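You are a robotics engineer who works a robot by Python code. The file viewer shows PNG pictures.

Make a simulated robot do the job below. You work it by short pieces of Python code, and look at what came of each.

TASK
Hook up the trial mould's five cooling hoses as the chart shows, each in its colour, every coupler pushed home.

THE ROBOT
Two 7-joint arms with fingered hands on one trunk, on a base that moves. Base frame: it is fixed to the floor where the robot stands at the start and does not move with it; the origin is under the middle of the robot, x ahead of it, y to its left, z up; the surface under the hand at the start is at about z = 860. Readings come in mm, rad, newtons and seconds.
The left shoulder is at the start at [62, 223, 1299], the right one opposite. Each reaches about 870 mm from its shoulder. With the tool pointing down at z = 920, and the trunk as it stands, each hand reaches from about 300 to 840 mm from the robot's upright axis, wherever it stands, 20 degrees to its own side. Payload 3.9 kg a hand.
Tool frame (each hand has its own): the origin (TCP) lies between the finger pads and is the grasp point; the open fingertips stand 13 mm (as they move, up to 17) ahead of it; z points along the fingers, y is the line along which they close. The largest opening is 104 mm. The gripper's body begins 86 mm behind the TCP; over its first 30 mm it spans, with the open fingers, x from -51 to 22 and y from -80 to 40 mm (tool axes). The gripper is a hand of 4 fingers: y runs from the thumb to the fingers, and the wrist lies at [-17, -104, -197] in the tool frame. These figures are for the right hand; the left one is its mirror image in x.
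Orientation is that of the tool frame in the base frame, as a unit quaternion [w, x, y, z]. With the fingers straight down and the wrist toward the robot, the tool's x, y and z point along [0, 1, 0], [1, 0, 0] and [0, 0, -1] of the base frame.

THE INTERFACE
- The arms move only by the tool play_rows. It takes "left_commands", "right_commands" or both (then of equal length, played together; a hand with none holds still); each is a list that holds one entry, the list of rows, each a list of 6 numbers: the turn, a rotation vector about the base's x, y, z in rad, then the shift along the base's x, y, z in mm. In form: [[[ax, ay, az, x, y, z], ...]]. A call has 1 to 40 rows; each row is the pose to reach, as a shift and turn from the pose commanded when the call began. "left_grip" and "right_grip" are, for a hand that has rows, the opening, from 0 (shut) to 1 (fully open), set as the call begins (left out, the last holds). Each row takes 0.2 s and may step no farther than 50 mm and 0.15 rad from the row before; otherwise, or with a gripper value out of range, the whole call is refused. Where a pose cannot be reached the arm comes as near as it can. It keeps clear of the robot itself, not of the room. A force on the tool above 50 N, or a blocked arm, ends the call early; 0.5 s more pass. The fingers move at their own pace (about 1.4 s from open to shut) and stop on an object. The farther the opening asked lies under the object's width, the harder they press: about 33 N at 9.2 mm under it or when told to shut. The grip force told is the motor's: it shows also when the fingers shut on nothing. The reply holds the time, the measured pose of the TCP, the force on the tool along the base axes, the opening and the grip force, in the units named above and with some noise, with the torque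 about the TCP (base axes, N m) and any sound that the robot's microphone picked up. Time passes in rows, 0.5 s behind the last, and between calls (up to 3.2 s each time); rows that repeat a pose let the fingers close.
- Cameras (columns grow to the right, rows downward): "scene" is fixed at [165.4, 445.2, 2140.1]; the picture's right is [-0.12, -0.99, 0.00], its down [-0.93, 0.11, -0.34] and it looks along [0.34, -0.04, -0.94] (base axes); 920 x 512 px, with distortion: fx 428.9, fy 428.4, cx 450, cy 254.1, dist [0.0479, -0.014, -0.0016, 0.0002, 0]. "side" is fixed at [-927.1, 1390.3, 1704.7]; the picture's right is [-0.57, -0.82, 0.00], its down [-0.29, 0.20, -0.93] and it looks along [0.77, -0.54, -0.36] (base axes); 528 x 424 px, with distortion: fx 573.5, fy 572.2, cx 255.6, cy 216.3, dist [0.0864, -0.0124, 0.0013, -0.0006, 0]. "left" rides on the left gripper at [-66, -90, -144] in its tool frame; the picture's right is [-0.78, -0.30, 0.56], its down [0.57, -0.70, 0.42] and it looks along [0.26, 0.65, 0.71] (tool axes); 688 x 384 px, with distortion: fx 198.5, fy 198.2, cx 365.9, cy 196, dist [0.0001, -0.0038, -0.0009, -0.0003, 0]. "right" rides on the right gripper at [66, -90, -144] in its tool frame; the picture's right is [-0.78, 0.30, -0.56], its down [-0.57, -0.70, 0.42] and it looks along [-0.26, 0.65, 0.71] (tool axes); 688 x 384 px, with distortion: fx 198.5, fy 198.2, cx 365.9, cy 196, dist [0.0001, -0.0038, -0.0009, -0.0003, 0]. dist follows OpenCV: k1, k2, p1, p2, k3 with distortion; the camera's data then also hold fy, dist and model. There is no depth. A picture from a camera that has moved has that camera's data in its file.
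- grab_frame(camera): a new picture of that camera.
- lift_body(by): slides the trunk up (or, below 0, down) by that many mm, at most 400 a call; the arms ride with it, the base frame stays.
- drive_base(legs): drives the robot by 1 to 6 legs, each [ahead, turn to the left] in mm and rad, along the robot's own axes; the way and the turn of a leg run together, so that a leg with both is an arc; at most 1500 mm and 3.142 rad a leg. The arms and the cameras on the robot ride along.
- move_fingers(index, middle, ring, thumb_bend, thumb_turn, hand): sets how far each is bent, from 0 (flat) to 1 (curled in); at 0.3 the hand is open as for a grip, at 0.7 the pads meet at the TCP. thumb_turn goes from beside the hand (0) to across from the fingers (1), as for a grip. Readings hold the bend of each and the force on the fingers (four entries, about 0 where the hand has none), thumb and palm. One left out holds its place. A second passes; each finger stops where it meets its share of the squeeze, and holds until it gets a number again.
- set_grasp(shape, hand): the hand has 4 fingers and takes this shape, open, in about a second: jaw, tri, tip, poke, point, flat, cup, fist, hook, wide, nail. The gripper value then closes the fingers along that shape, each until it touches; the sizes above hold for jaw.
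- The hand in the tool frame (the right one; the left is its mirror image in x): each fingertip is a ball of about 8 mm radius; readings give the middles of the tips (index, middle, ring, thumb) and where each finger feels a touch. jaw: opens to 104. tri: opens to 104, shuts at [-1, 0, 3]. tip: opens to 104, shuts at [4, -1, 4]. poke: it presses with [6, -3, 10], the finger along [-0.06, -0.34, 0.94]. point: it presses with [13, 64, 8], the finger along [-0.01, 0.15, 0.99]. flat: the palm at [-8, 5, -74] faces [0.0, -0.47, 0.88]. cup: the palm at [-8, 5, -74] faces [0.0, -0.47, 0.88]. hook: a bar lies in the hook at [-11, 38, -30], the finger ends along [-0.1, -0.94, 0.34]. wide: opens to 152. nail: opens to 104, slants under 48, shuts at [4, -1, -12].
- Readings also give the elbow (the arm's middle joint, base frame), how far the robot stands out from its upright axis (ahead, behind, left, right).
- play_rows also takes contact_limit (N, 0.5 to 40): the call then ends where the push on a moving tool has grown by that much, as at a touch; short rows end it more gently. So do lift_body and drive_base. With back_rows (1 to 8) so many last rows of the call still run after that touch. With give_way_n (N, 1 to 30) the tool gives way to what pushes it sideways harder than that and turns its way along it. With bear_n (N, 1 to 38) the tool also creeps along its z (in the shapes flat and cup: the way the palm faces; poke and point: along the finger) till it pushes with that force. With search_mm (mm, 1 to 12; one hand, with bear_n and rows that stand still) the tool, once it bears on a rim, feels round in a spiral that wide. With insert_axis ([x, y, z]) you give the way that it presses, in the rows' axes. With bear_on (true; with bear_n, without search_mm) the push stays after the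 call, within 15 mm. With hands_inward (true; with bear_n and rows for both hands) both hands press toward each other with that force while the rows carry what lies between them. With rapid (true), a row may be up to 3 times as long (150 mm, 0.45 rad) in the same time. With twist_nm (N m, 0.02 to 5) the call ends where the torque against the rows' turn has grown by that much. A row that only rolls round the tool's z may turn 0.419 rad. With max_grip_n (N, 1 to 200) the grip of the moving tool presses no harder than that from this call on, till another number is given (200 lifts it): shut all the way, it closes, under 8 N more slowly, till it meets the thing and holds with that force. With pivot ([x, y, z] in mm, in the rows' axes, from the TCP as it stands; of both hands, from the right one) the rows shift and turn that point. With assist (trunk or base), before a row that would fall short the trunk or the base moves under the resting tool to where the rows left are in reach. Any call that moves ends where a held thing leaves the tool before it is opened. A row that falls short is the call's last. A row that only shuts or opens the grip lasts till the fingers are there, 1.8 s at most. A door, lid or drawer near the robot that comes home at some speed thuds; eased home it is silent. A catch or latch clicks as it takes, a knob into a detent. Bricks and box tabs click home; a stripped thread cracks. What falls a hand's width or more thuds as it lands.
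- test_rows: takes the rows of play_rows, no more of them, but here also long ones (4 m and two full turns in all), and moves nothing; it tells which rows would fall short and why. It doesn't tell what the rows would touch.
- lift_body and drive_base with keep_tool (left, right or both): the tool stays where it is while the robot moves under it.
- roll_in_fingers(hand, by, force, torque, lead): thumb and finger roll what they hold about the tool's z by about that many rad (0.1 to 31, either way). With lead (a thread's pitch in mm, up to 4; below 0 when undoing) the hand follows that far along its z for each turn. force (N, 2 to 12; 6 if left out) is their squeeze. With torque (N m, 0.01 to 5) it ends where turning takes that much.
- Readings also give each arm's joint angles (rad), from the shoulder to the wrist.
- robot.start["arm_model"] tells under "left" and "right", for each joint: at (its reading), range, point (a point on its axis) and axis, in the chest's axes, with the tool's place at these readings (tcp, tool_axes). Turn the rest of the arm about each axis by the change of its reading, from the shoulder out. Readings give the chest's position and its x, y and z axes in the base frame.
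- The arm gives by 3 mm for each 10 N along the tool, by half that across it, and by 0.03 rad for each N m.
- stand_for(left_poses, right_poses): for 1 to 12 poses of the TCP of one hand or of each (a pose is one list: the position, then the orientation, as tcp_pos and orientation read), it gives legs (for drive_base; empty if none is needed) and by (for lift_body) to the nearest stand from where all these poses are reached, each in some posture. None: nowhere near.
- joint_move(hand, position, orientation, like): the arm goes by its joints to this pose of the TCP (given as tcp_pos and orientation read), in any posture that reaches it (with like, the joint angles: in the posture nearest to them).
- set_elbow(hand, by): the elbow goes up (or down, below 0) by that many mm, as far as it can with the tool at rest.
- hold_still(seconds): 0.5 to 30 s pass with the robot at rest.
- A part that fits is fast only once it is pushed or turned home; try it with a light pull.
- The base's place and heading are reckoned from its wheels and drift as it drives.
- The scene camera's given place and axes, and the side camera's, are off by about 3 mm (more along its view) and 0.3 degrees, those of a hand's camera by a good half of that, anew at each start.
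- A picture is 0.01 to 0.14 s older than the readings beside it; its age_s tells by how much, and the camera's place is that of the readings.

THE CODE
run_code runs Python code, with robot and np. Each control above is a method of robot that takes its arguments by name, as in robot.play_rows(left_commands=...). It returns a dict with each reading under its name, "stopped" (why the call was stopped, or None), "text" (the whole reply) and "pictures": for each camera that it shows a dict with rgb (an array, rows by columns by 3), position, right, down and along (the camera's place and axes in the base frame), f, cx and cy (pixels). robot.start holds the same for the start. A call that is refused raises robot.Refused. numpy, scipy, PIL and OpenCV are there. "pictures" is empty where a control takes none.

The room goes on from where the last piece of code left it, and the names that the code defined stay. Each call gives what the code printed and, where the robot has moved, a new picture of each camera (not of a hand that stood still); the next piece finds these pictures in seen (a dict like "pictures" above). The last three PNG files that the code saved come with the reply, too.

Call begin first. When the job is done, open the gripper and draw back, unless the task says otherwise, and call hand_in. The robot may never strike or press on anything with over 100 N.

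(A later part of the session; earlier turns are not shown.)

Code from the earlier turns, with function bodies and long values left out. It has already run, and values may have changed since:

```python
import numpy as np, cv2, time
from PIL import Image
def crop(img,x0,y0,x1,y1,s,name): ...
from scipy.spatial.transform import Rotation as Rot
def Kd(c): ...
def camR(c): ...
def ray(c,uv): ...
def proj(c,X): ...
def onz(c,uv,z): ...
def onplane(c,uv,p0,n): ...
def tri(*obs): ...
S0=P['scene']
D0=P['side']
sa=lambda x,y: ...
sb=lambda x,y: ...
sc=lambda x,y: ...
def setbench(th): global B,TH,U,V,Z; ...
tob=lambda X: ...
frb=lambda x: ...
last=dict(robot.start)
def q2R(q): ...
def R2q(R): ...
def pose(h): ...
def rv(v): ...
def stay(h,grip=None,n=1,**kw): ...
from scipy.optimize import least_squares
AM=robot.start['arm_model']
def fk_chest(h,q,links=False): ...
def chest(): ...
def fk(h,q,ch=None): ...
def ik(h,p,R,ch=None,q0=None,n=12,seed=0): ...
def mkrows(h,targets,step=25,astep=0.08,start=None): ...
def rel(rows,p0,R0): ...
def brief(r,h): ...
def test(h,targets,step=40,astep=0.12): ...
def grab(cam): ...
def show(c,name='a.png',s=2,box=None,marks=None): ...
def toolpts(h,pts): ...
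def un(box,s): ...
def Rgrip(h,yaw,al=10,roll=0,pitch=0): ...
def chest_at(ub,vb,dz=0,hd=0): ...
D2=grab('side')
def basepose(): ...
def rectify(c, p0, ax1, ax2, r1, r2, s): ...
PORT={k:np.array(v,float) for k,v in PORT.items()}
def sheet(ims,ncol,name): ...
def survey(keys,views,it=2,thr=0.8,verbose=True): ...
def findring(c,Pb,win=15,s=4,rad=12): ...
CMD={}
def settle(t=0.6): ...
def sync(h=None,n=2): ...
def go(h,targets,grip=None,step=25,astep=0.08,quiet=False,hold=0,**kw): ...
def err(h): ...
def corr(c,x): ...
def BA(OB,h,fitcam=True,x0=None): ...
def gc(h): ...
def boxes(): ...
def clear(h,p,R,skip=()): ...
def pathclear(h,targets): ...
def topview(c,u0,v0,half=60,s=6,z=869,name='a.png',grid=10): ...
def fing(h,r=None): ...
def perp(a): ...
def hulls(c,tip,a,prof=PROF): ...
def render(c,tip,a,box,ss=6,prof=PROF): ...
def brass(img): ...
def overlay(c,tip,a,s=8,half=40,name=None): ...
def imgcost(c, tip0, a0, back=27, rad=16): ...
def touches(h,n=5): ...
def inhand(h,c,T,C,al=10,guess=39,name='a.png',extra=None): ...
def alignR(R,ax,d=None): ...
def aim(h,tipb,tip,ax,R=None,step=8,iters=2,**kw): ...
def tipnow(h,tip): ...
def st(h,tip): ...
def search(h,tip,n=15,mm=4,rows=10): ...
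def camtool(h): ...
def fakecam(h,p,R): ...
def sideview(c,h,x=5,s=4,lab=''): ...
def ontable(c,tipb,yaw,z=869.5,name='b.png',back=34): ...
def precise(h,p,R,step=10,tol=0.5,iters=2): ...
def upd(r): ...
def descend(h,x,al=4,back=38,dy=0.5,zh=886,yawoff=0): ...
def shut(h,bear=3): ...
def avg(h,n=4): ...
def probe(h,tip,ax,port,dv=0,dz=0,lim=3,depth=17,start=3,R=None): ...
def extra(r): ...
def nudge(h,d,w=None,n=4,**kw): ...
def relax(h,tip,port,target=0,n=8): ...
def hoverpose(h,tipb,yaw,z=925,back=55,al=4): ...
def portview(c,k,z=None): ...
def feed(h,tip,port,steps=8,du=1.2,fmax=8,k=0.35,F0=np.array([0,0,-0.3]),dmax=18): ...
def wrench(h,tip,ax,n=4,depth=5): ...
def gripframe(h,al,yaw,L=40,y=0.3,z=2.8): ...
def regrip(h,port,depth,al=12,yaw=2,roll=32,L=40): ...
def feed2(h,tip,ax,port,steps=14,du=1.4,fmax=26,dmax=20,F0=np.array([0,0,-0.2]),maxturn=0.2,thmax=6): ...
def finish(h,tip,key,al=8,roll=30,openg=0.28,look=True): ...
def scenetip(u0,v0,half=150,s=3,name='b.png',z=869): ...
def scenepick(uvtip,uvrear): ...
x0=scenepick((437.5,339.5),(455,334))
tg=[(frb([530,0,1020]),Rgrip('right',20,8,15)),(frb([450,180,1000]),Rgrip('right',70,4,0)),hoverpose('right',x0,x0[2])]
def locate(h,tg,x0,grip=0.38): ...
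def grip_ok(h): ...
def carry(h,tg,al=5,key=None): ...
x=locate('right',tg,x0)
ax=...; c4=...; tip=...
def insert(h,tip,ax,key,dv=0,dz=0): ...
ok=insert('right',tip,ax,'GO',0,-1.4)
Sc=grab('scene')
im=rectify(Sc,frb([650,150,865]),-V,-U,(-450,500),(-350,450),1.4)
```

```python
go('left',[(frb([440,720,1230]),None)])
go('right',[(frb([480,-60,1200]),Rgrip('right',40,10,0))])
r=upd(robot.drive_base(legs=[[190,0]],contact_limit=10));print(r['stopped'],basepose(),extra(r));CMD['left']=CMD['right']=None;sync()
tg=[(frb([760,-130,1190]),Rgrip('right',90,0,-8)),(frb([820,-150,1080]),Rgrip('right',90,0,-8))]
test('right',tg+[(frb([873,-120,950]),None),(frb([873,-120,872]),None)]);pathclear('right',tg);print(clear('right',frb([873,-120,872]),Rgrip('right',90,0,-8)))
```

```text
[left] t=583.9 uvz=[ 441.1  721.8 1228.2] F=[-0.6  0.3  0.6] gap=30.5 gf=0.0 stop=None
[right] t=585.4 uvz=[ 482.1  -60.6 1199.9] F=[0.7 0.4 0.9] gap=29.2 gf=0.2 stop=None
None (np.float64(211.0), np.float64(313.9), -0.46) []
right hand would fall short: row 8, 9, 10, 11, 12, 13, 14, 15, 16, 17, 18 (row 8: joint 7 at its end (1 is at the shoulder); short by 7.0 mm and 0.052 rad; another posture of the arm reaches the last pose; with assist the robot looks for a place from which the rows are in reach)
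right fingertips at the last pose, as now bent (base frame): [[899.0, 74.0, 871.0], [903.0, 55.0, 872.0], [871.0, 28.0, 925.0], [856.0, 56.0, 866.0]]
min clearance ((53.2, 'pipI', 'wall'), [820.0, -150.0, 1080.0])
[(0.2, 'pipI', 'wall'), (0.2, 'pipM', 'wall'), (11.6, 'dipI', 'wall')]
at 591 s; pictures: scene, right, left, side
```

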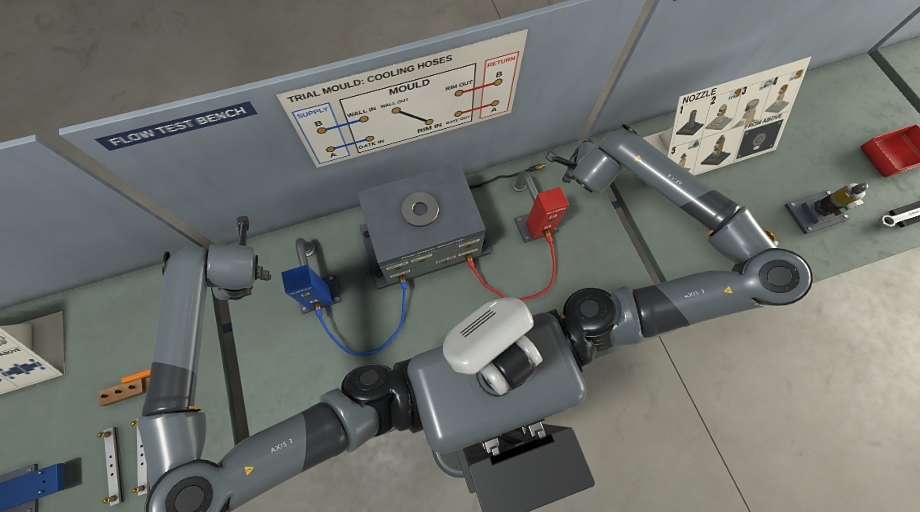

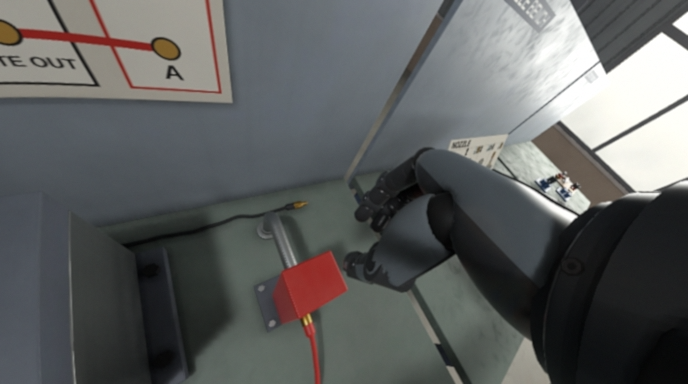

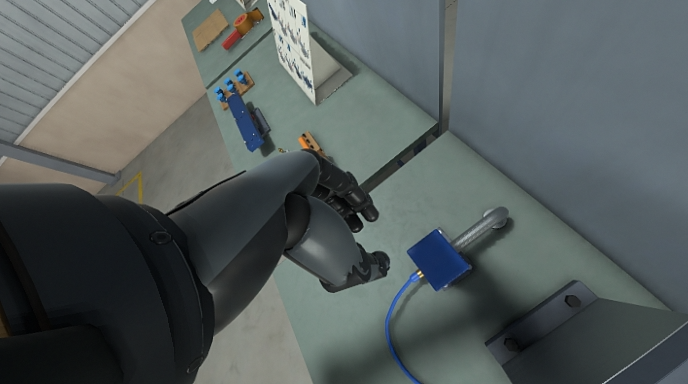

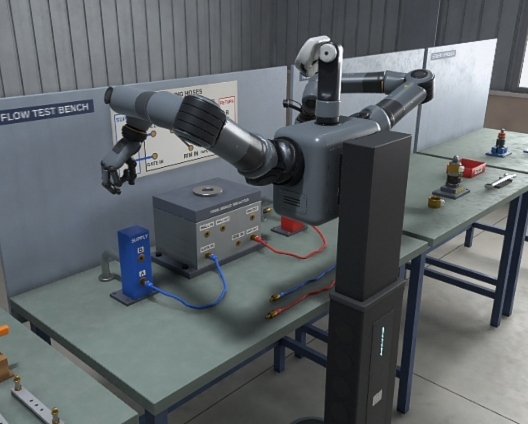

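```python
for p_,y_,a_,ro in [([873,-120,872],90,0,-8),([800,-150,1150],90,0,-8),([780,-170,1400],90,-10,-25)]:
    print(p_)
    for m,q,e in ik('right',frb(p_),Rgrip('right',y_,a_,ro),n=14):
        print('  ',round(m,2),np.round(q,2).tolist(),'elbow',tob(e).round())
print(last['right_joint angles'])
```

```text
[873, -120, 872]
   1.23 [0.39, 0.91, -0.61, 1.27, 0.73, -0.52, 0.4] elbow [ 405. -121. 1148.]
   1.0 [0.84, 1.17, -1.56, 1.2, 0.29, -0.12, 1.49] elbow [ 450. -145. 1244.]
   0.87 [0.33, 0.46, 0.02, 1.22, 0.53, -0.81, -0.11] elbow [ 408.  -35. 1078.]
   0.58 [0.45, 0.18, 0.43, 1.19, 0.3, -0.93, -0.44] elbow [ 439.   35. 1069.]
   0.39 [1.22, -0.01, 1.88, 1.05, -0.46, -0.9, -1.3] elbow [ 563.  117. 1203.]
   0.06 [1.23, -0.03, 2.23, 1.21, 2.81, 0.91, 1.4] elbow [ 559.  124. 1196.]
[800, -150, 1150]
   0.63 [0.14, 1.24, 0.07, 1.89, 1.06, -1.12, 0.34] elbow [ 334. -185. 1225.]
   0.62 [0.1, 1.55, -0.08, 1.9, 1.23, -0.86, 0.47] elbow [ 319. -200. 1305.]
   0.41 [1.79, 0.01, 1.92, 1.61, -0.93, -1.36, -1.35] elbow [ 582.  163. 1369.]
   0.31 [1.42, -0.1, 1.48, 1.66, -0.61, -1.59, -1.11] elbow [ 577.  159. 1266.]
   0.27 [0.64, 0.23, 0.62, 1.8, 0.22, -1.74, -0.39] elbow [ 484.   25. 1105.]
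   0.27 [1.41, -0.12, 1.74, 1.88, 2.6, 1.61, 1.7] elbow [ 574.  161. 1253.]
   0.0 [2.07, 1.81, -2.4, 1.58, -1.12, 0.46, 3.0] elbow [ 340. -179. 1424.]
[780, -170, 1400]
   0.59 [0.08, 1.62, 0.45, 1.92, 1.23, -1.11, 0.41] elbow [ 312. -200. 1340.]
   0.59 [0.44, 1.29, 0.34, 1.93, 1.01, -1.41, 0.27] elbow [ 376. -185. 1266.]
   0.48 [2.41, 0.11, 2.08, 1.99, 2.03, 1.19, 1.34] elbow [ 499.  184. 1534.]
   0.44 [2.08, 0.04, 1.62, 1.66, -1.0, -1.45, -1.3] elbow [ 551.  179. 1459.]
   0.4 [1.87, 0.0, 1.63, 1.97, 2.36, 1.61, 1.61] elbow [ 574.  171. 1399.]
   0.26 [0.75, 0.81, 0.42, 1.9, 0.61, -1.75, -0.03] elbow [ 481. -106. 1208.]
   0.15 [0.38, 2.42, -0.52, 1.64, -0.62, 0.44, 2.79] elbow [ 260. -114. 1519.]
[1.244, 2.112, -1.117, 2.211, -1.766, 1.22, -1.656]
at 591 s; pictures: none, as the robot has not moved
```

```python
def axes(h,q):
    m=AM[h];R=np.eye(3);out=[]
    for i in range(7):
        a=np.array(m['axis'][i]);a=a/np.linalg.norm(a);out.append(R@a);R=R@rv(a*(q[i]-m['at'][i]))
    return np.array(out)@chest()[1].T
Sc=grab('scene');ims=[]
for h in ['right','left']:
    q=last[h+'_joint angles'];_,_,pts=fk(h,q);A=axes(h,q);w=pts[5]
    uv=proj(Sc,w);box=(uv[0]-110,uv[1]-80,uv[0]+190,uv[1]+150) if h=='right' else (uv[0]-130,uv[1]-50,uv[0]+100,uv[1]+250)
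    ims.append(show(Sc,None,3,box,proj(Sc,[w,w+A[5]*30,w+A[5]*60,w+A[5]*90,pts[3],pts[4]])))
sheet(ims,2,'a.png')
```

```text
at 591 s; pictures: a.png
```

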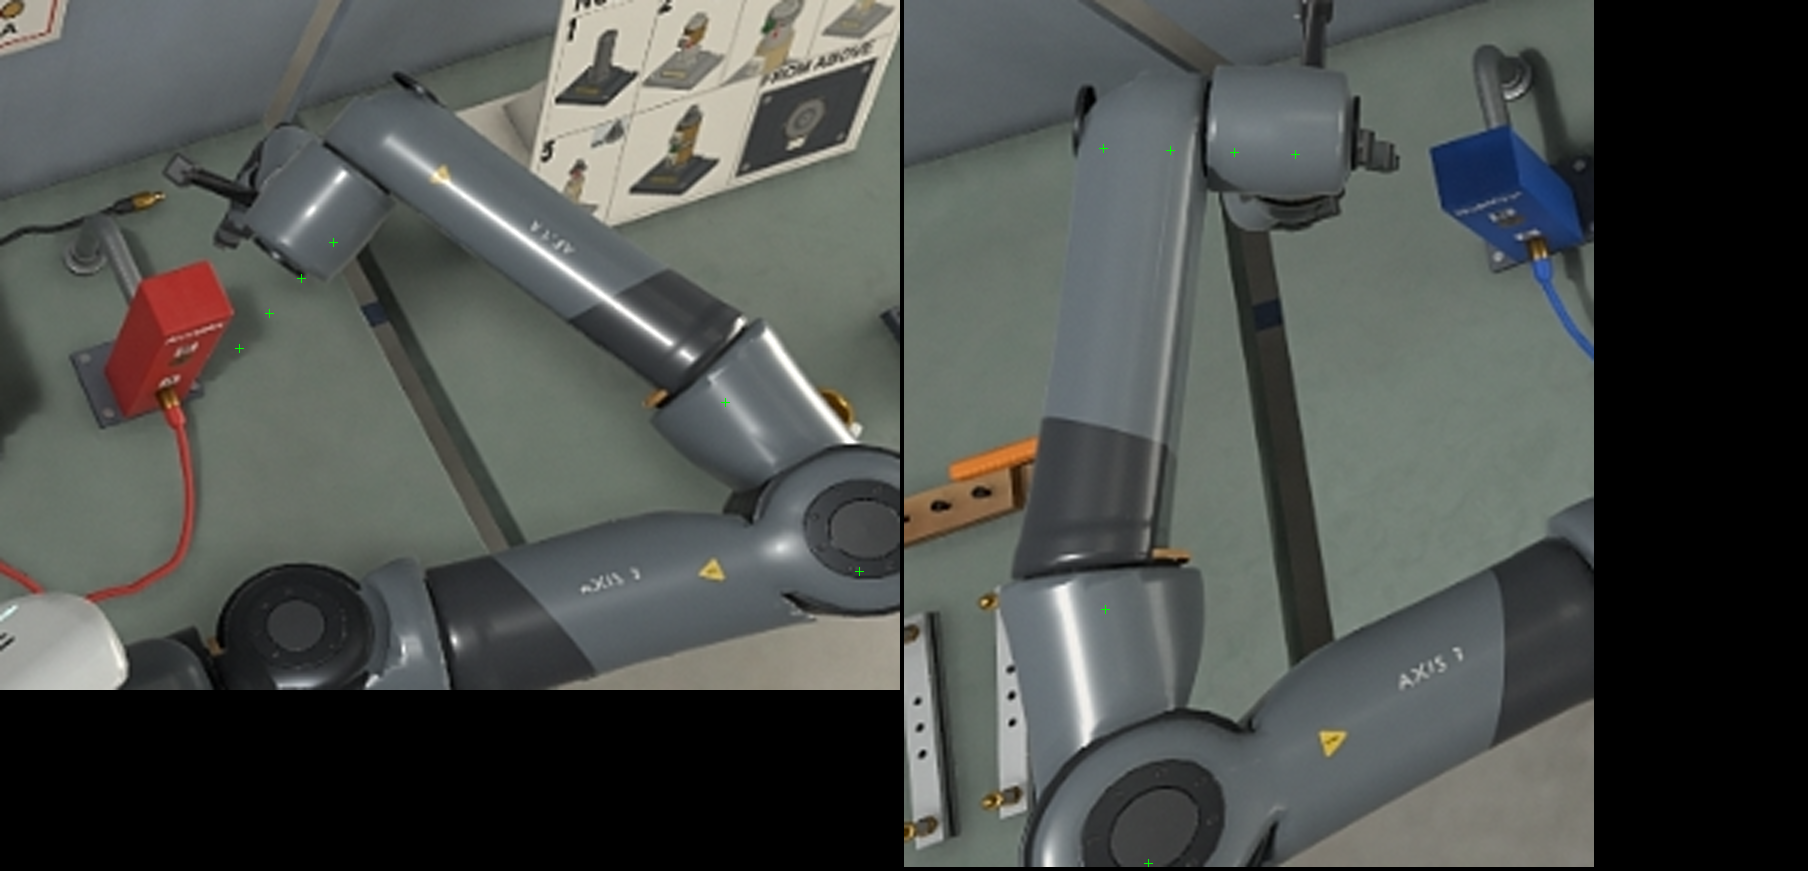

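```python
def armclear(h,q):
    _,_,pts=fk(h,q);A=axes(h,q);w=pts[5];s=-1 if h=='right' else 1;a=A[5]*s;S_=[]
    for t in np.linspace(0,1,4): S_.append(('hub',w+a*72*t,40))
    for t in np.linspace(0,1,10): S_.append(('fore',(w+a*72)*(1-t)+(pts[4]+a*15)*t,38))
    S_.append(('elbow',pts[3],65));best=[]
    bx=dict(boxes());bx['table']=([236,-2000,800],[1000,3000,860])
    for nm,X,r_ in S_:
        X=tob(X)
        for b,(lo,hi) in bx.items(): best.append((round(float(np.linalg.norm(np.maximum(0,np.maximum(np.array(lo)-X,X-np.array(hi))))-r_),1),nm,b))
    return min(best)
for q in [[0.39,0.91,-0.61,1.27,-2.41,0.52,-2.74],[0.84,1.17,-1.56,1.2,-2.85,0.12,-1.65],[0.39,0.91,-0.61,1.27,0.73,-0.52,0.4]]: print(armclear('right',q))
print(tob(last['right_elbow']))
r=upd(robot.set_elbow(hand='right',by=-140));print(r['right_joint angles'],tob(r['right_elbow']),extra(r));sync('right')
test('right',tg+[(frb([873,-120,950]),None),(frb([873,-120,872]),None)]);
```

```text
(-34.4, 'hub', 'ret')
(10.8, 'hub', 'ret')
(-38.0, 'fore', 'ret')
[ 263.5 -173.1 1433.7]
[2.819, 2.311, -2.548, 2.197, -2.093, 1.55, -1.812] [ 275.7 -187.9 1323.9] ['right hand out of reach, approached as far as the arm can: row 1']
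right hand would fall short: row 8, 9, 10, 11, 12, 13, 14, 15, 16, 17, 18 (row 8: joint 3, 7 at its end (1 is at the shoulder); short by 5.0 mm and 0.035 rad; another posture of the arm reaches the last pose; with assist the robot looks for a place from which the rows are in reach)
right fingertips at the last pose, as now bent (base frame): [[899.0, 74.0, 871.0], [903.0, 55.0, 872.0], [871.0, 28.0, 925.0], [856.0, 56.0, 866.0]]
at 594 s; pictures: scene, side
```

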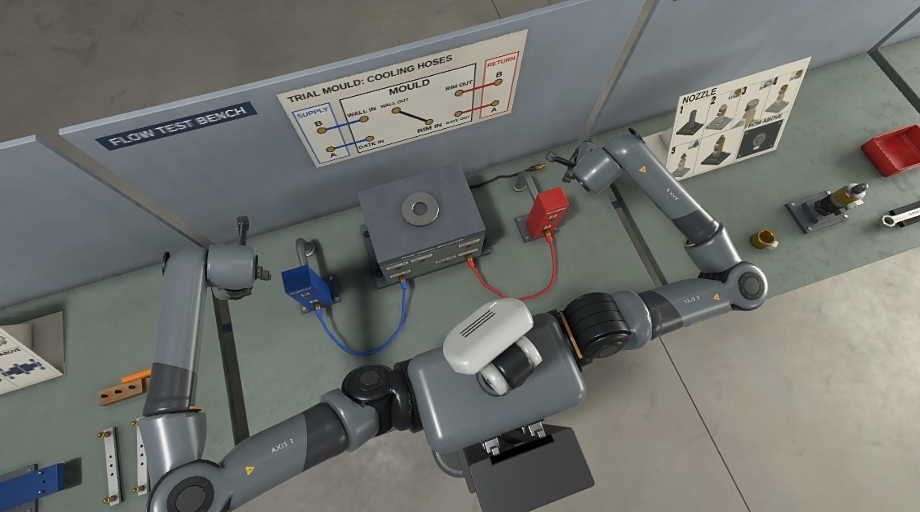

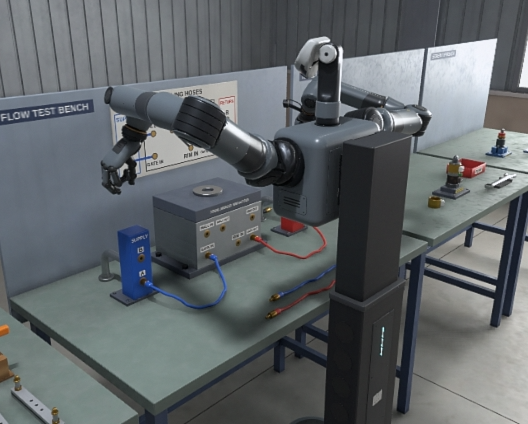

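```python
def ik_elbow(h,p,R,q0,ez,ch=None):
    rg=np.array(AM[h]['range'])
    def res(q):
        pp,RR,pts=fk(h,q,ch);return np.r_[(pp-p),200*Rot.from_matrix(RR@R.T).as_rotvec(),0.1*(pts[3][2]-ez)]
    o=least_squares(res,np.clip(q0,rg[:,0]+.01,rg[:,1]-.01),bounds=(rg[:,0],rg[:,1]),max_nfev=80)
    return np.linalg.norm(o.fun[:6]),np.minimum(o.x-rg[:,0],rg[:,1]-o.x).min(),o.x
for a_,ro in [(0,-6),(8,-6),(25,-6)]:
    for q0 in [[0.6,1.1,-1.0,1.2,-2.4,0.4,-2.4],[0.6,1.1,-1.0,1.2,0.7,-0.4,0.8]]:
        for ez in [1170,1210,1250,1300]:
            e,m,q=ik_elbow('right',frb([873,-120,872]),Rgrip('right',90,a_,ro),np.array(q0),ez)
            if e<2: print(a_,ro,ez,round(m,2),np.round(q,2).tolist(),armclear('right',q),'hubdir',np.round(tob(-axes('right',q)[5]),2).tolist())
```

```text
0 -6 1170 1.22 [0.48, 0.99, -0.78, 1.26, 0.81, -0.49, 0.48] (-37.9, 'fore', 'ret') hubdir [-0.34, 0.89, -0.32]
0 -6 1210 1.23 [0.65, 1.11, -1.14, 1.27, 0.8, -0.35, 0.76] (-26.7, 'hub', 'ret') hubdir [-0.5, 0.73, -0.47]
0 -6 1250 0.96 [0.89, 1.17, -1.61, 1.23, 0.54, -0.16, 1.28] (-2.0, 'hub', 'ret') hubdir [-0.7, 0.29, -0.65]
0 -6 1300 0.75 [1.0, 1.16, -1.82, 1.12, 0.01, -0.02, 1.93] (33.7, 'hub', 'ret') hubdir [-0.69, -0.35, -0.64]
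8 -6 1170 1.17 [0.48, 0.97, -0.7, 1.2, 1.15, -0.49, 0.2] (-16.3, 'fore', 'ret') hubdir [-0.16, 0.99, -0.0]
8 -6 1210 1.19 [0.65, 1.1, -1.06, 1.22, 1.26, -0.33, 0.36] (-15.7, 'fore', 'ret') hubdir [-0.27, 0.96, -0.11]
8 -6 1250 1.06 [0.88, 1.16, -1.51, 1.23, 1.3, -0.14, 0.57] (-11.3, 'fore', 'ret') hubdir [-0.41, 0.88, -0.25]
8 -6 1300 0.76 [1.04, 1.16, -1.81, 1.21, 1.19, -0.0, 0.84] (-3.8, 'hub', 'ret') hubdir [-0.56, 0.73, -0.4]
25 -6 1170 0.85 [0.57, 0.89, -0.54, 0.88, 1.81, -0.68, -0.4] (42.6, 'fore', 'ret') hubdir [0.25, 0.73, 0.63]
25 -6 1210 0.56 [0.75, 1.01, -1.0, 0.83, 2.3, -0.57, -0.56] (57.0, 'fore', 'ret') hubdir [0.36, 0.63, 0.69]
25 -6 1250 0.0 [0.96, 1.01, -1.46, 0.71, 2.86, -0.56, -0.82] (72.3, 'fore', 'ret') hubdir [0.51, 0.43, 0.74]
25 -6 1300 0.0 [0.96, 1.01, -1.47, 0.72, 2.86, -0.55, -0.82] (72.1, 'fore', 'ret') hubdir [0.51, 0.44, 0.74]
at 594 s; pictures: none, as the robot has not moved
```

```python
rs=np.random.RandomState(1)
for a_,ro in [(0,-6),(7,-6)]:
    sol=[]
    for ez in [1130,1170,1210,1240]:
        for q5,q7 in [(-2.3,-2.6),(-1.8,-2.9),(-2.7,-1.8),(-1.9,2.9),(2.7,-1.0)]:
            e,m,q=ik_elbow('right',frb([873,-120,872]),Rgrip('right',90,a_,ro),np.array([0.6,1.05,-0.9,1.3,q5,0.7,q7]),ez)
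            if e<3 and not any(np.abs(q-k).max()<.1 for k in sol):
                sol.append(q);print(a_,ez,round(e,1),round(m,2),np.round(q,2).tolist(),tob(fk('right',q)[2][3]).round(),armclear('right',q),'hubdir',np.round(tob(-axes('right',q)[5]),2).tolist())
```

```text
0 1130 0.0 0.24 [0.4, 0.77, -0.18, 0.91, -2.06, 0.65, 2.76] [ 416.  -98. 1130.] (35.6, 'hub', 'ret') hubdir [-0.27, -0.93, -0.25]
0 1170 0.0 0.15 [0.5, 0.95, -0.61, 0.9, -1.75, 0.49, 2.86] [ 426. -124. 1170.] (35.6, 'hub', 'ret') hubdir [-0.21, -0.96, -0.19]
0 1170 2.5 0.0 [1.43, 0.96, -2.32, 1.14, 2.86, 0.06, -0.51] [ 535.  -77. 1323.] (22.6, 'fore', 'ret') hubdir [0.35, 0.87, 0.34]
0 1210 0.0 0.14 [0.68, 1.08, -1.07, 0.91, -1.39, 0.33, 2.86] [ 442. -136. 1210.] (35.6, 'hub', 'ret') hubdir [-0.2, -0.96, -0.19]
0 1240 0.0 0.3 [0.85, 1.13, -1.49, 0.95, -0.96, 0.18, 2.7] [ 458. -137. 1240.] (35.6, 'hub', 'ret') hubdir [-0.31, -0.91, -0.29]
7 1130 2.6 0.0 [1.33, 0.99, -2.19, 0.94, -2.86, -0.2, -1.09] [ 525.  -89. 1304.] (57.5, 'hub', 'ret') hubdir [0.64, 0.39, 0.66]
7 1130 0.0 0.41 [0.42, 0.75, -0.16, 0.81, -1.84, 0.67, 2.59] [ 422.  -94. 1130.] (55.5, 'hub', 'ret') hubdir [-0.37, -0.81, -0.46]
7 1130 0.0 1.15 [0.39, 0.8, -0.38, 1.19, 0.96, -0.66, 0.07] [ 411. -101. 1130.] (-24.4, 'fore', 'ret') hubdir [-0.06, 1.0, 0.07]
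7 1170 0.0 0.4 [0.52, 0.95, -0.68, 0.81, -1.37, 0.49, 2.6] [ 429. -122. 1170.] (55.5, 'hub', 'ret') hubdir [-0.37, -0.81, -0.45]
7 1170 0.0 1.18 [0.48, 0.98, -0.71, 1.21, 1.1, -0.49, 0.24] [ 418. -129. 1170.] (-19.2, 'fore', 'ret') hubdir [-0.19, 0.98, -0.04]
7 1210 0.0 0.57 [0.7, 1.08, -1.22, 0.87, -0.79, 0.3, 2.43] [ 444. -135. 1210.] (55.5, 'hub', 'ret') hubdir [-0.47, -0.71, -0.53]
7 1210 2.7 0.57 [1.23, 1.1, -2.0, 1.19, 2.17, -0.01, -0.0] [ 502. -114. 1296.] (-4.7, 'fore', 'ret') hubdir [-0.02, 0.99, 0.13]
7 1240 0.0 0.95 [0.87, 1.14, -1.62, 1.0, -0.13, 0.16, 2.03] [ 458. -138. 1240.] (55.5, 'hub', 'ret') hubdir [-0.65, -0.37, -0.66]
7 1240 1.6 0.55 [1.25, 1.09, -2.02, 1.18, 2.3, -0.02, -0.12] [ 505. -111. 1299.] (1.4, 'fore', 'ret') hubdir [0.07, 0.98, 0.2]
at 594 s; pictures: none, as the robot has not moved
```

```python
p,R=pose('right');r=upd(robot.joint_move(hand='right',position=p.tolist(),orientation=R2q(R),like=[1.244,2.112,-1.117,2.211,-1.766,1.22,-1.656]));print(r['right_joint angles'],extra(r))
for k,(a,b) in {'chartTL':(sa(66,338),sb(77,107)),'chartTR':(sa(1072,75),sb(589,41)),'chartBL':(sa(228,631),sb(109,451))}.items(): X,e=tri((S0,a),(D0,b));print(k,tob(X),e)
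for vb,ub in [(90,220),(60,230)]:
    for ez in [1200,1260]:
        e,m,q=ik_elbow('right',frb([873,-120,872]),Rgrip('right',90,0,-6),np.array([0.8,1.05,-1.0,1.4,-2.4,0.9,-2.3]),ez,chest_at(ub,vb));print(vb,ub,ez,round(e,1),round(m,2),np.round(q,2).tolist())
```

```text
[1.197, 2.11, -1.072, 2.206, -1.758, 1.213, -1.658] []
chartTL [ 949.3  544.  1412.6] [0.2, 0.2]
chartTR [ 947.9  -13.7 1411.4] [1.7, 1.7]
chartBL [ 949.   544.5 1132.7] [0.3, 0.3]
90 220 1200 0.0 0.39 [0.84, 0.95, -1.1, 1.37, -2.48, 0.7, -2.22]
90 220 1260 0.0 0.45 [1.15, 0.98, -1.56, 1.36, -2.41, 0.58, -1.93]
60 230 1200 0.0 0.32 [0.86, 0.92, -1.14, 1.42, -2.54, 0.76, -2.11]
60 230 1260 0.0 0.39 [1.17, 0.94, -1.57, 1.41, -2.47, 0.65, -1.83]
at 598 s; pictures: scene, side
```

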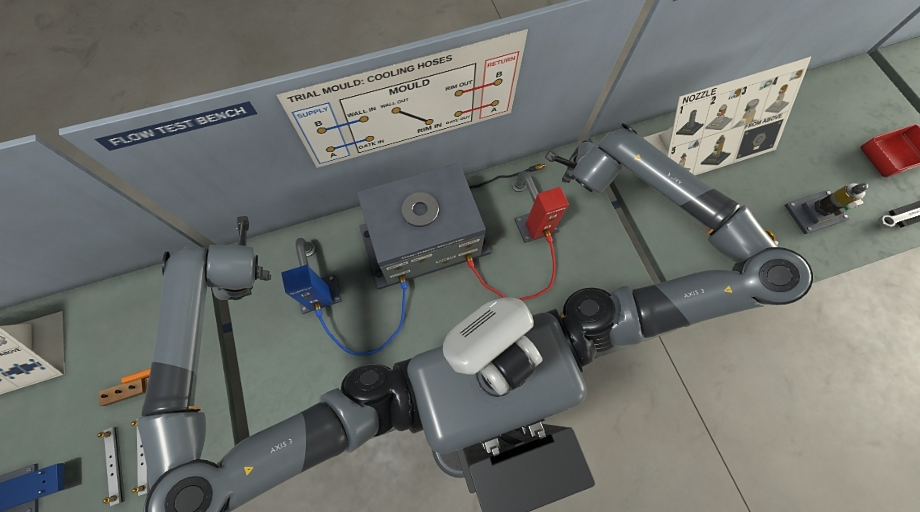

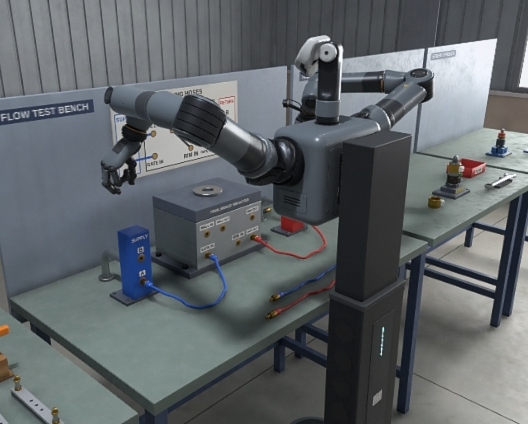

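```python
def drive(legs,**kw):
    r=upd(robot.drive_base(legs=[[float(a),float(b)] for a,b in legs],**kw));CMD['left']=CMD['right']=None;print('base',basepose(),r['stopped'],extra(r));assert not r['stopped'];return r
def face(deg,tol=1.5):
    for i in range(3):
        e=deg-basepose()[2]
        if abs(e)<tol: break
        drive([[0,np.radians(e)*0.96]])
drive([[-30-basepose()[0],0]]);face(-60,3)
ub,vb,hd=basepose();drive([[(vb-85)/abs(np.sin(np.radians(hd))),0]]);face(0)
```

```text
base (np.float64(-28.9), np.float64(316.2), -0.63) None []
base (np.float64(-32.5), np.float64(318.9), -59.64) None []
base (np.float64(103.4), np.float64(84.5), -60.16) None []
base (np.float64(104.2), np.float64(82.0), -2.12) None []
base (np.float64(104.6), np.float64(82.4), -0.46) None []
at 610 s; pictures: scene, right, left, side
```

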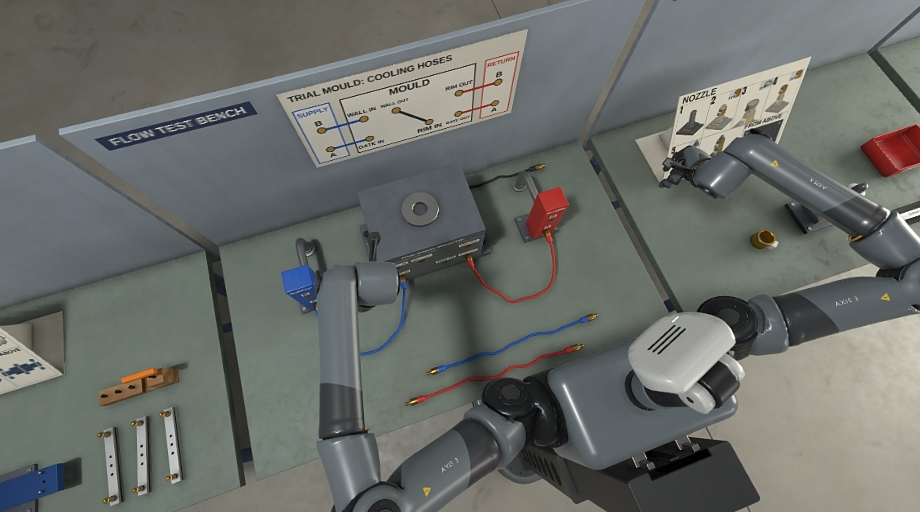

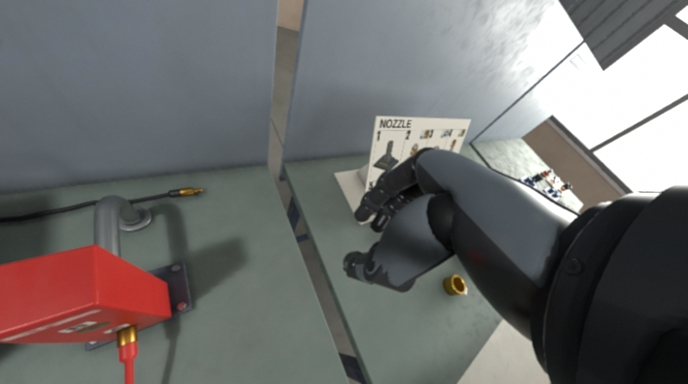

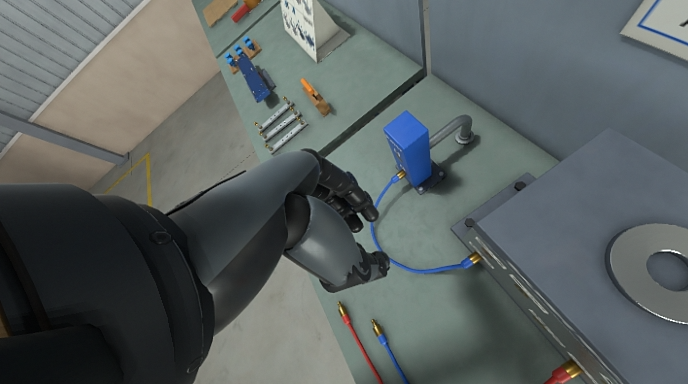

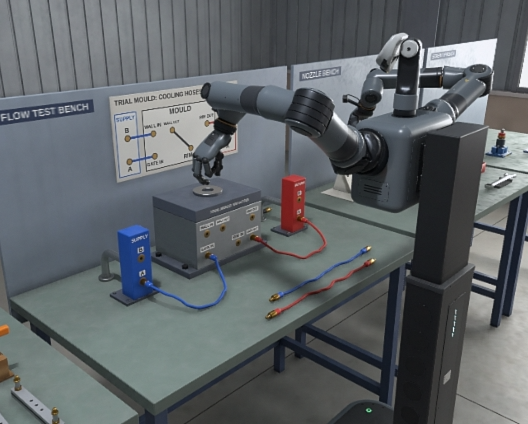

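```python
sync();go('right',[(frb([620,-170,1200]),Rgrip('right',80,0,-6))])
drive([[105,0]],contact_limit=10);sync()
tg=[(frb([790,-185,1130]),Rgrip('right',90,0,-6))];test('right',tg);go('right',tg);settle(0.8);c1=avg('right',3)
print(last['right_joint angles'],tob(last['right_elbow']),armclear('right',last['right_joint angles']))
topview(c1,800,-80,half=180,s=3,z=865,grid=20);show(c1,'b.png',2)
```

```text
[right] t=613.7 uvz=[ 619.8 -170.7 1199.7] F=[1.  0.6 0.4] gap=29.2 gf=0.0 stop=None
base (np.float64(206.5), np.float64(78.7), -0.51) None []
every row is in reach
right fingertips at the last pose, as now bent (base frame): [[830.0, -6.0, 1127.0], [834.0, -26.0, 1128.0], [804.0, -51.0, 1182.0], [787.0, -24.0, 1123.0]]
[right] t=619.1 uvz=[ 790.8 -185.4 1129.2] F=[-0.5  0.7  0.1] gap=29.2 gf=0.0 stop=None
[1.096, 1.581, -1.068, 1.908, -1.934, 0.894, -2.354] [ 395.2 -408.9 1366.4] (189.3, 'hub', 'wall')
at 620 s; pictures: scene, right, left, side, a.png, b.png
```

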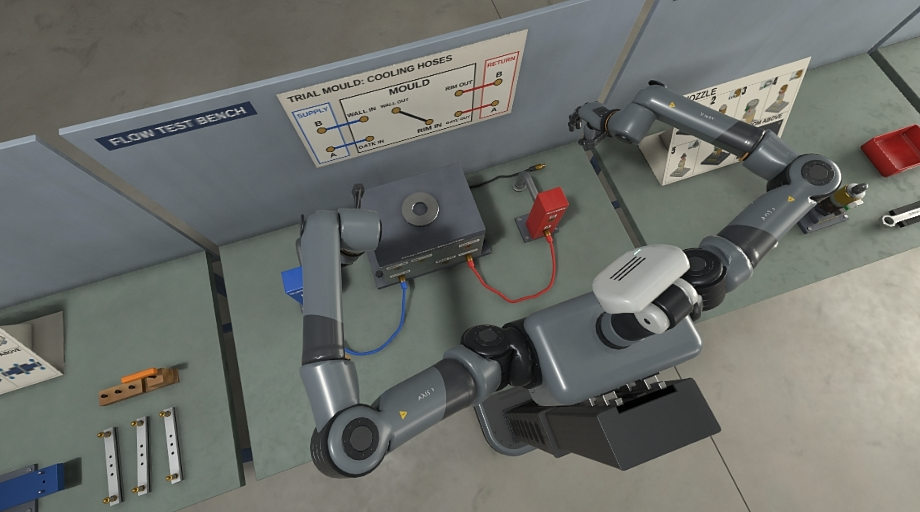

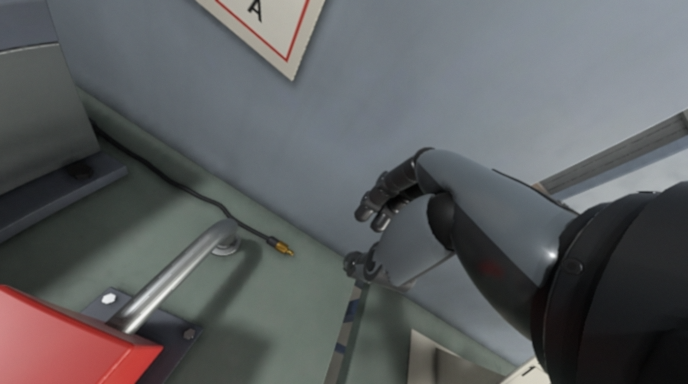

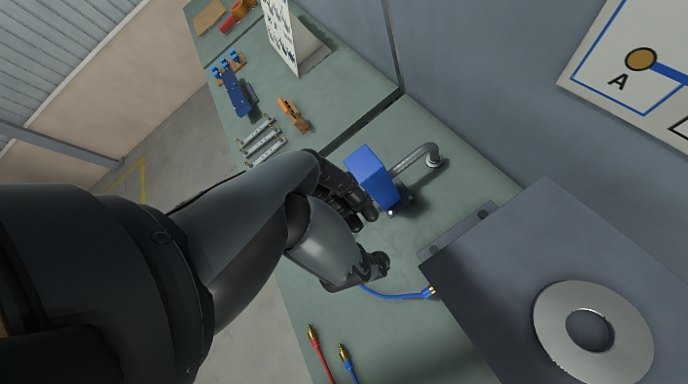

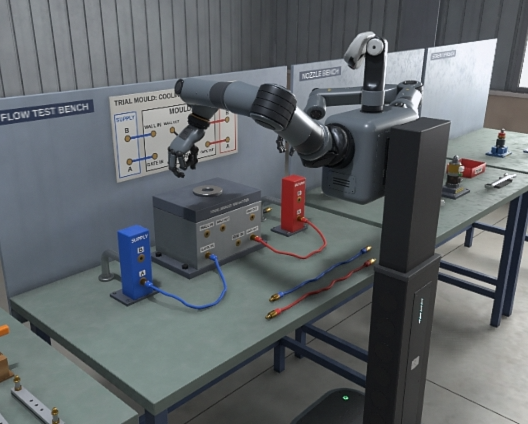

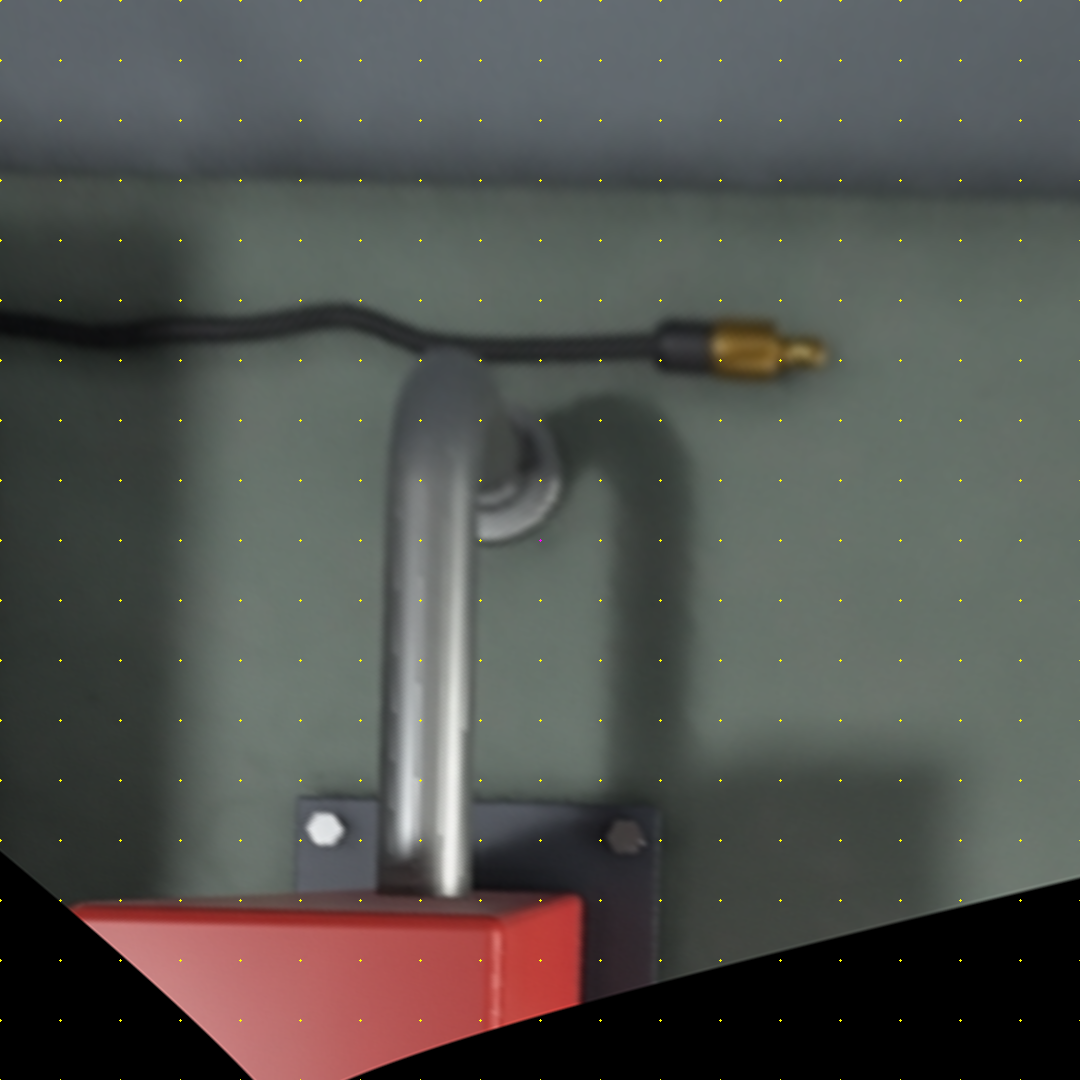

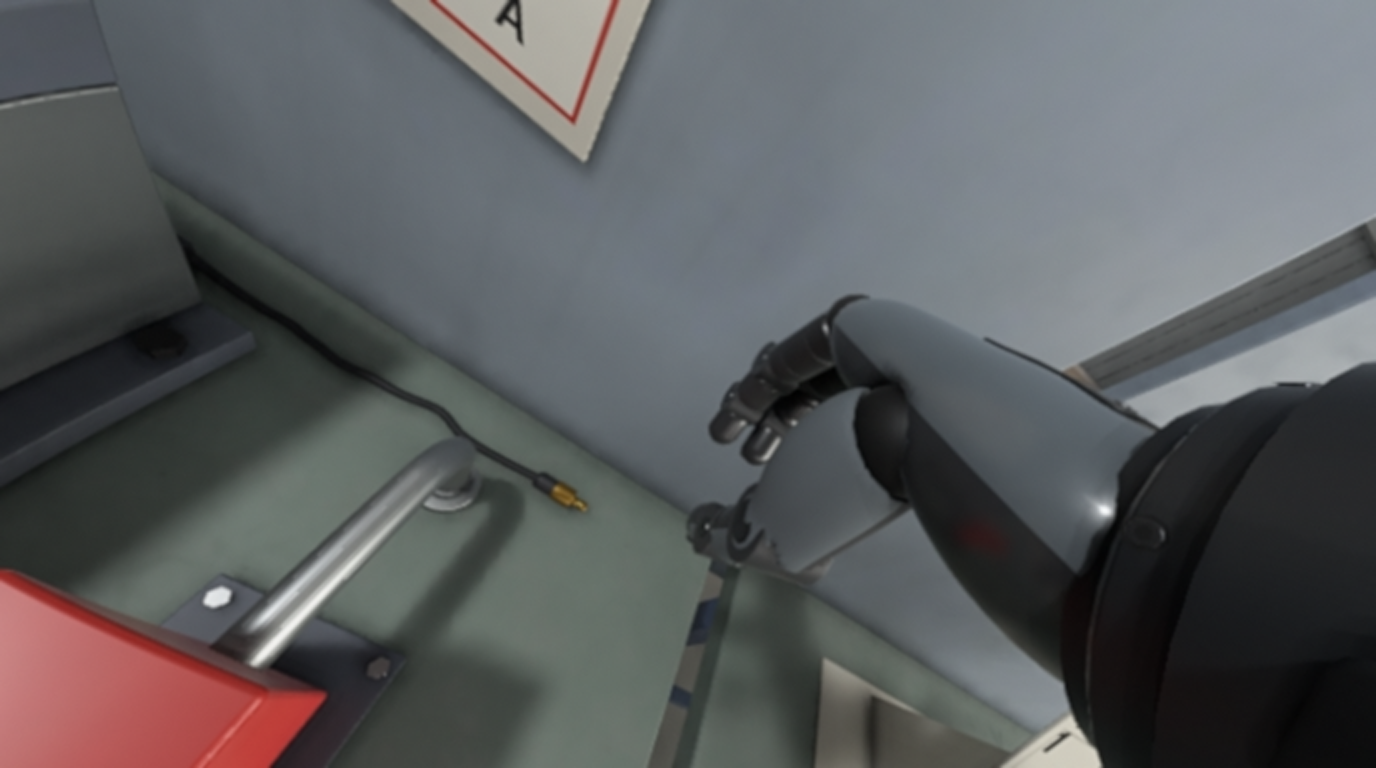

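```python
PORT0={k:v.copy() for k,v in PORT.items()}
for k in PORT: PORT[k]=PORT0[k]+[-13,-16,0]
Rk=Rgrip('right',88.5,0,-6)
tg=[(frb([845,-160,1000]),Rk),(frb([850,-185,935]),Rk)];test('right',tg+[(frb([858,-140,872]),None)]);pathclear('right',tg+[(frb([858,-140,872]),None)])
go('right',tg[:1],step=15,contact_limit=8);print(armclear('right',last['right_joint angles']))
go('right',tg[1:],step=10,contact_limit=8);settle(0.8);c1=avg('right',3);print(last['right_joint angles'],tob(last['right_elbow']),armclear('right',last['right_joint angles']))
x=ontable(c1,[861,-175],-92);topview(c1,870,-140,half=70,s=6)
```

```text
every row is in reach
right fingertips at the last pose, as now bent (base frame): [[887.0, 52.0, 870.0], [890.0, 32.0, 871.0], [859.0, 7.0, 924.0], [843.0, 34.0, 866.0]]
min clearance ((0.5, 'pipI', 'wall'), [858.0, -140.0, 872.0])
[right] t=626.1 uvz=[ 844.1 -158.9  999.4] F=[ 0.3 -0.1  0.8] gap=29.2 gf=0.1 stop=None
(99.5, 'hub', 'ret')
[right] t=629.4 uvz=[ 850.1 -185.4  934.2] F=[ 0.4 -0.2  0.3] gap=29.2 gf=0.1 stop=None
[0.92, 1.166, -1.203, 1.489, -2.3, 0.651, -2.238] [ 465.3 -367.6 1269.1] (81.3, 'hub', 'ret')
on table: tip [ 860.1 -176.2] yaw -93.0 cost 4.3
at 630 s; pictures: scene, right, side, b.png, a.png
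```

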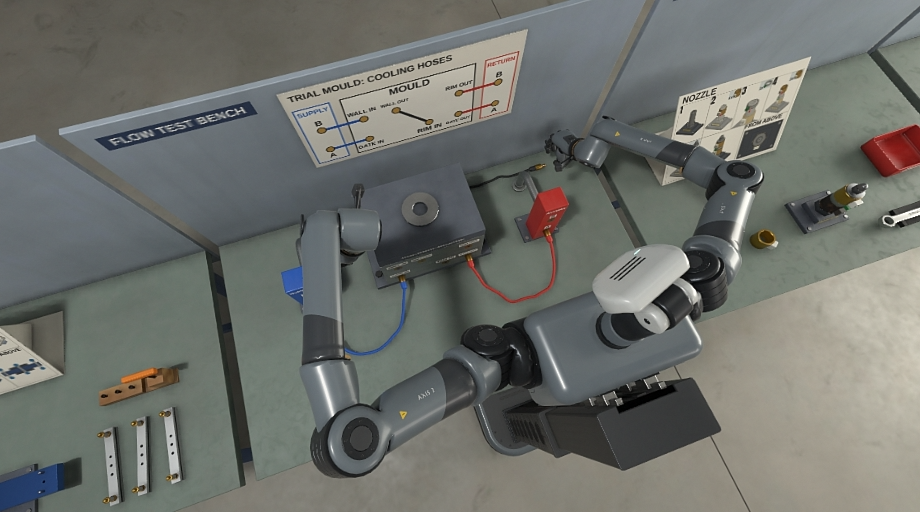

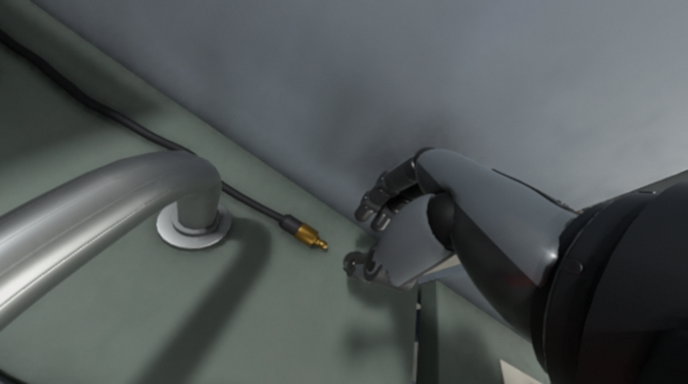

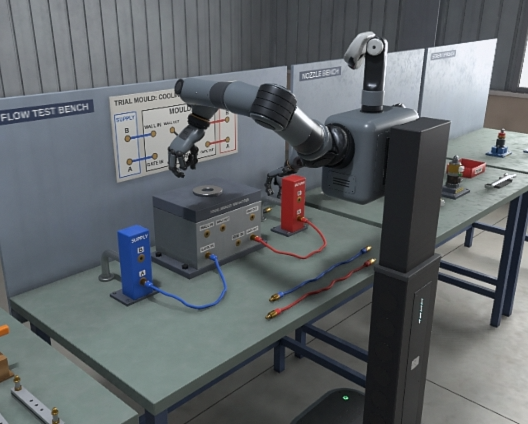

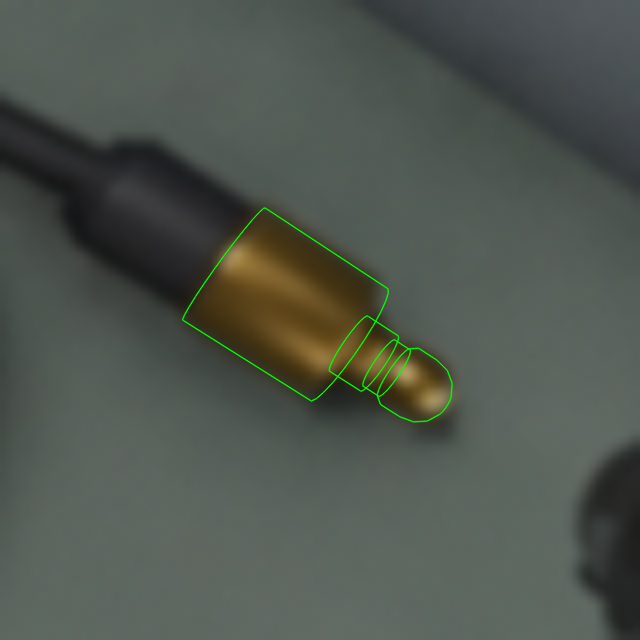

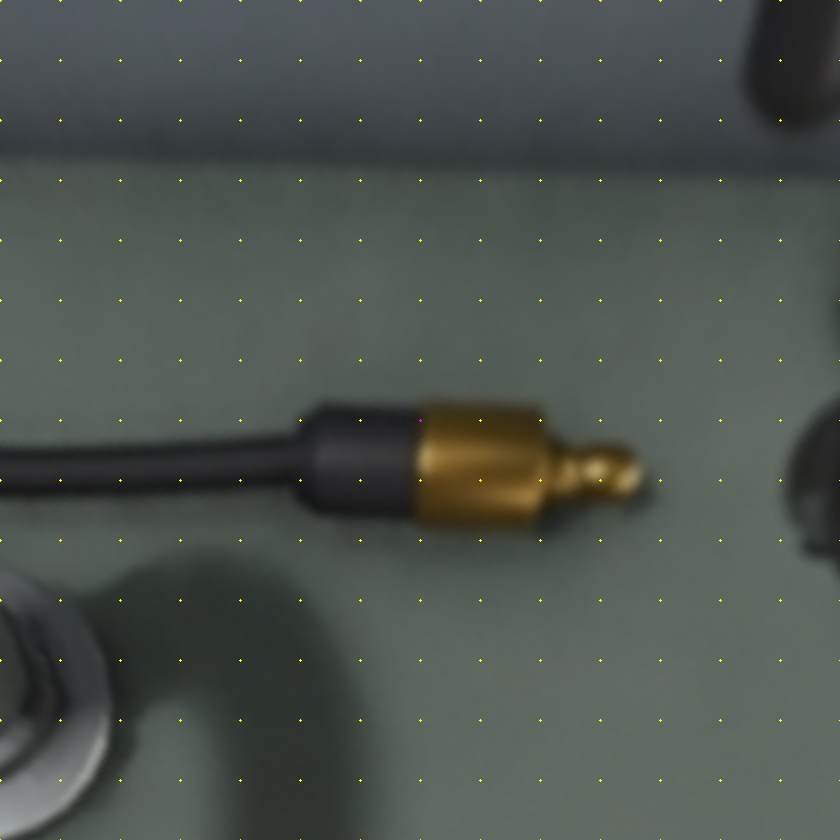

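```python
Rk=Rgrip('right',87.5,0,-6);p=frb([859.5,-140,890])
go('right',[(frb([858,-142,915]),Rk)],step=8,contact_limit=5);precise('right',p,Rk,step=5)
go('right',[(p-[0,0,24],Rk)],step=1.5,contact_limit=3,quiet=True);settle(0.5);brief(last,'right');fing('right')
c2=gc('right');show(c2,'a.png',6,(290,160,420,300));print(armclear('right',last['right_joint angles']))
```

```text
[right] t=632.6 uvz=[ 857.2 -143.9  914.5] F=[ 0.3 -0.1  1.1] gap=29.2 gf=0.0 stop=None
[right] t=640.1 uvz=[ 860.9 -140.   875.9] F=[-0.1  0.1  0.6] gap=29.4 gf=0.1 stop=None
  tips [[9.3, 22.8, 4.0], [-11.3, 22.5, 2.4], [-29.9, -7.5, -53.2], [0.3, -23.6, 2.8]] ff [0.1, 0.1, 0.0, 0.0, 0.7, 0.1] touch [None, None, None, [4.7, -27.2, 13.0]] gap 29.4 gf 0.1
(32.6, 'hub', 'ret')
at 640 s; pictures: scene, right, side, a.png
```

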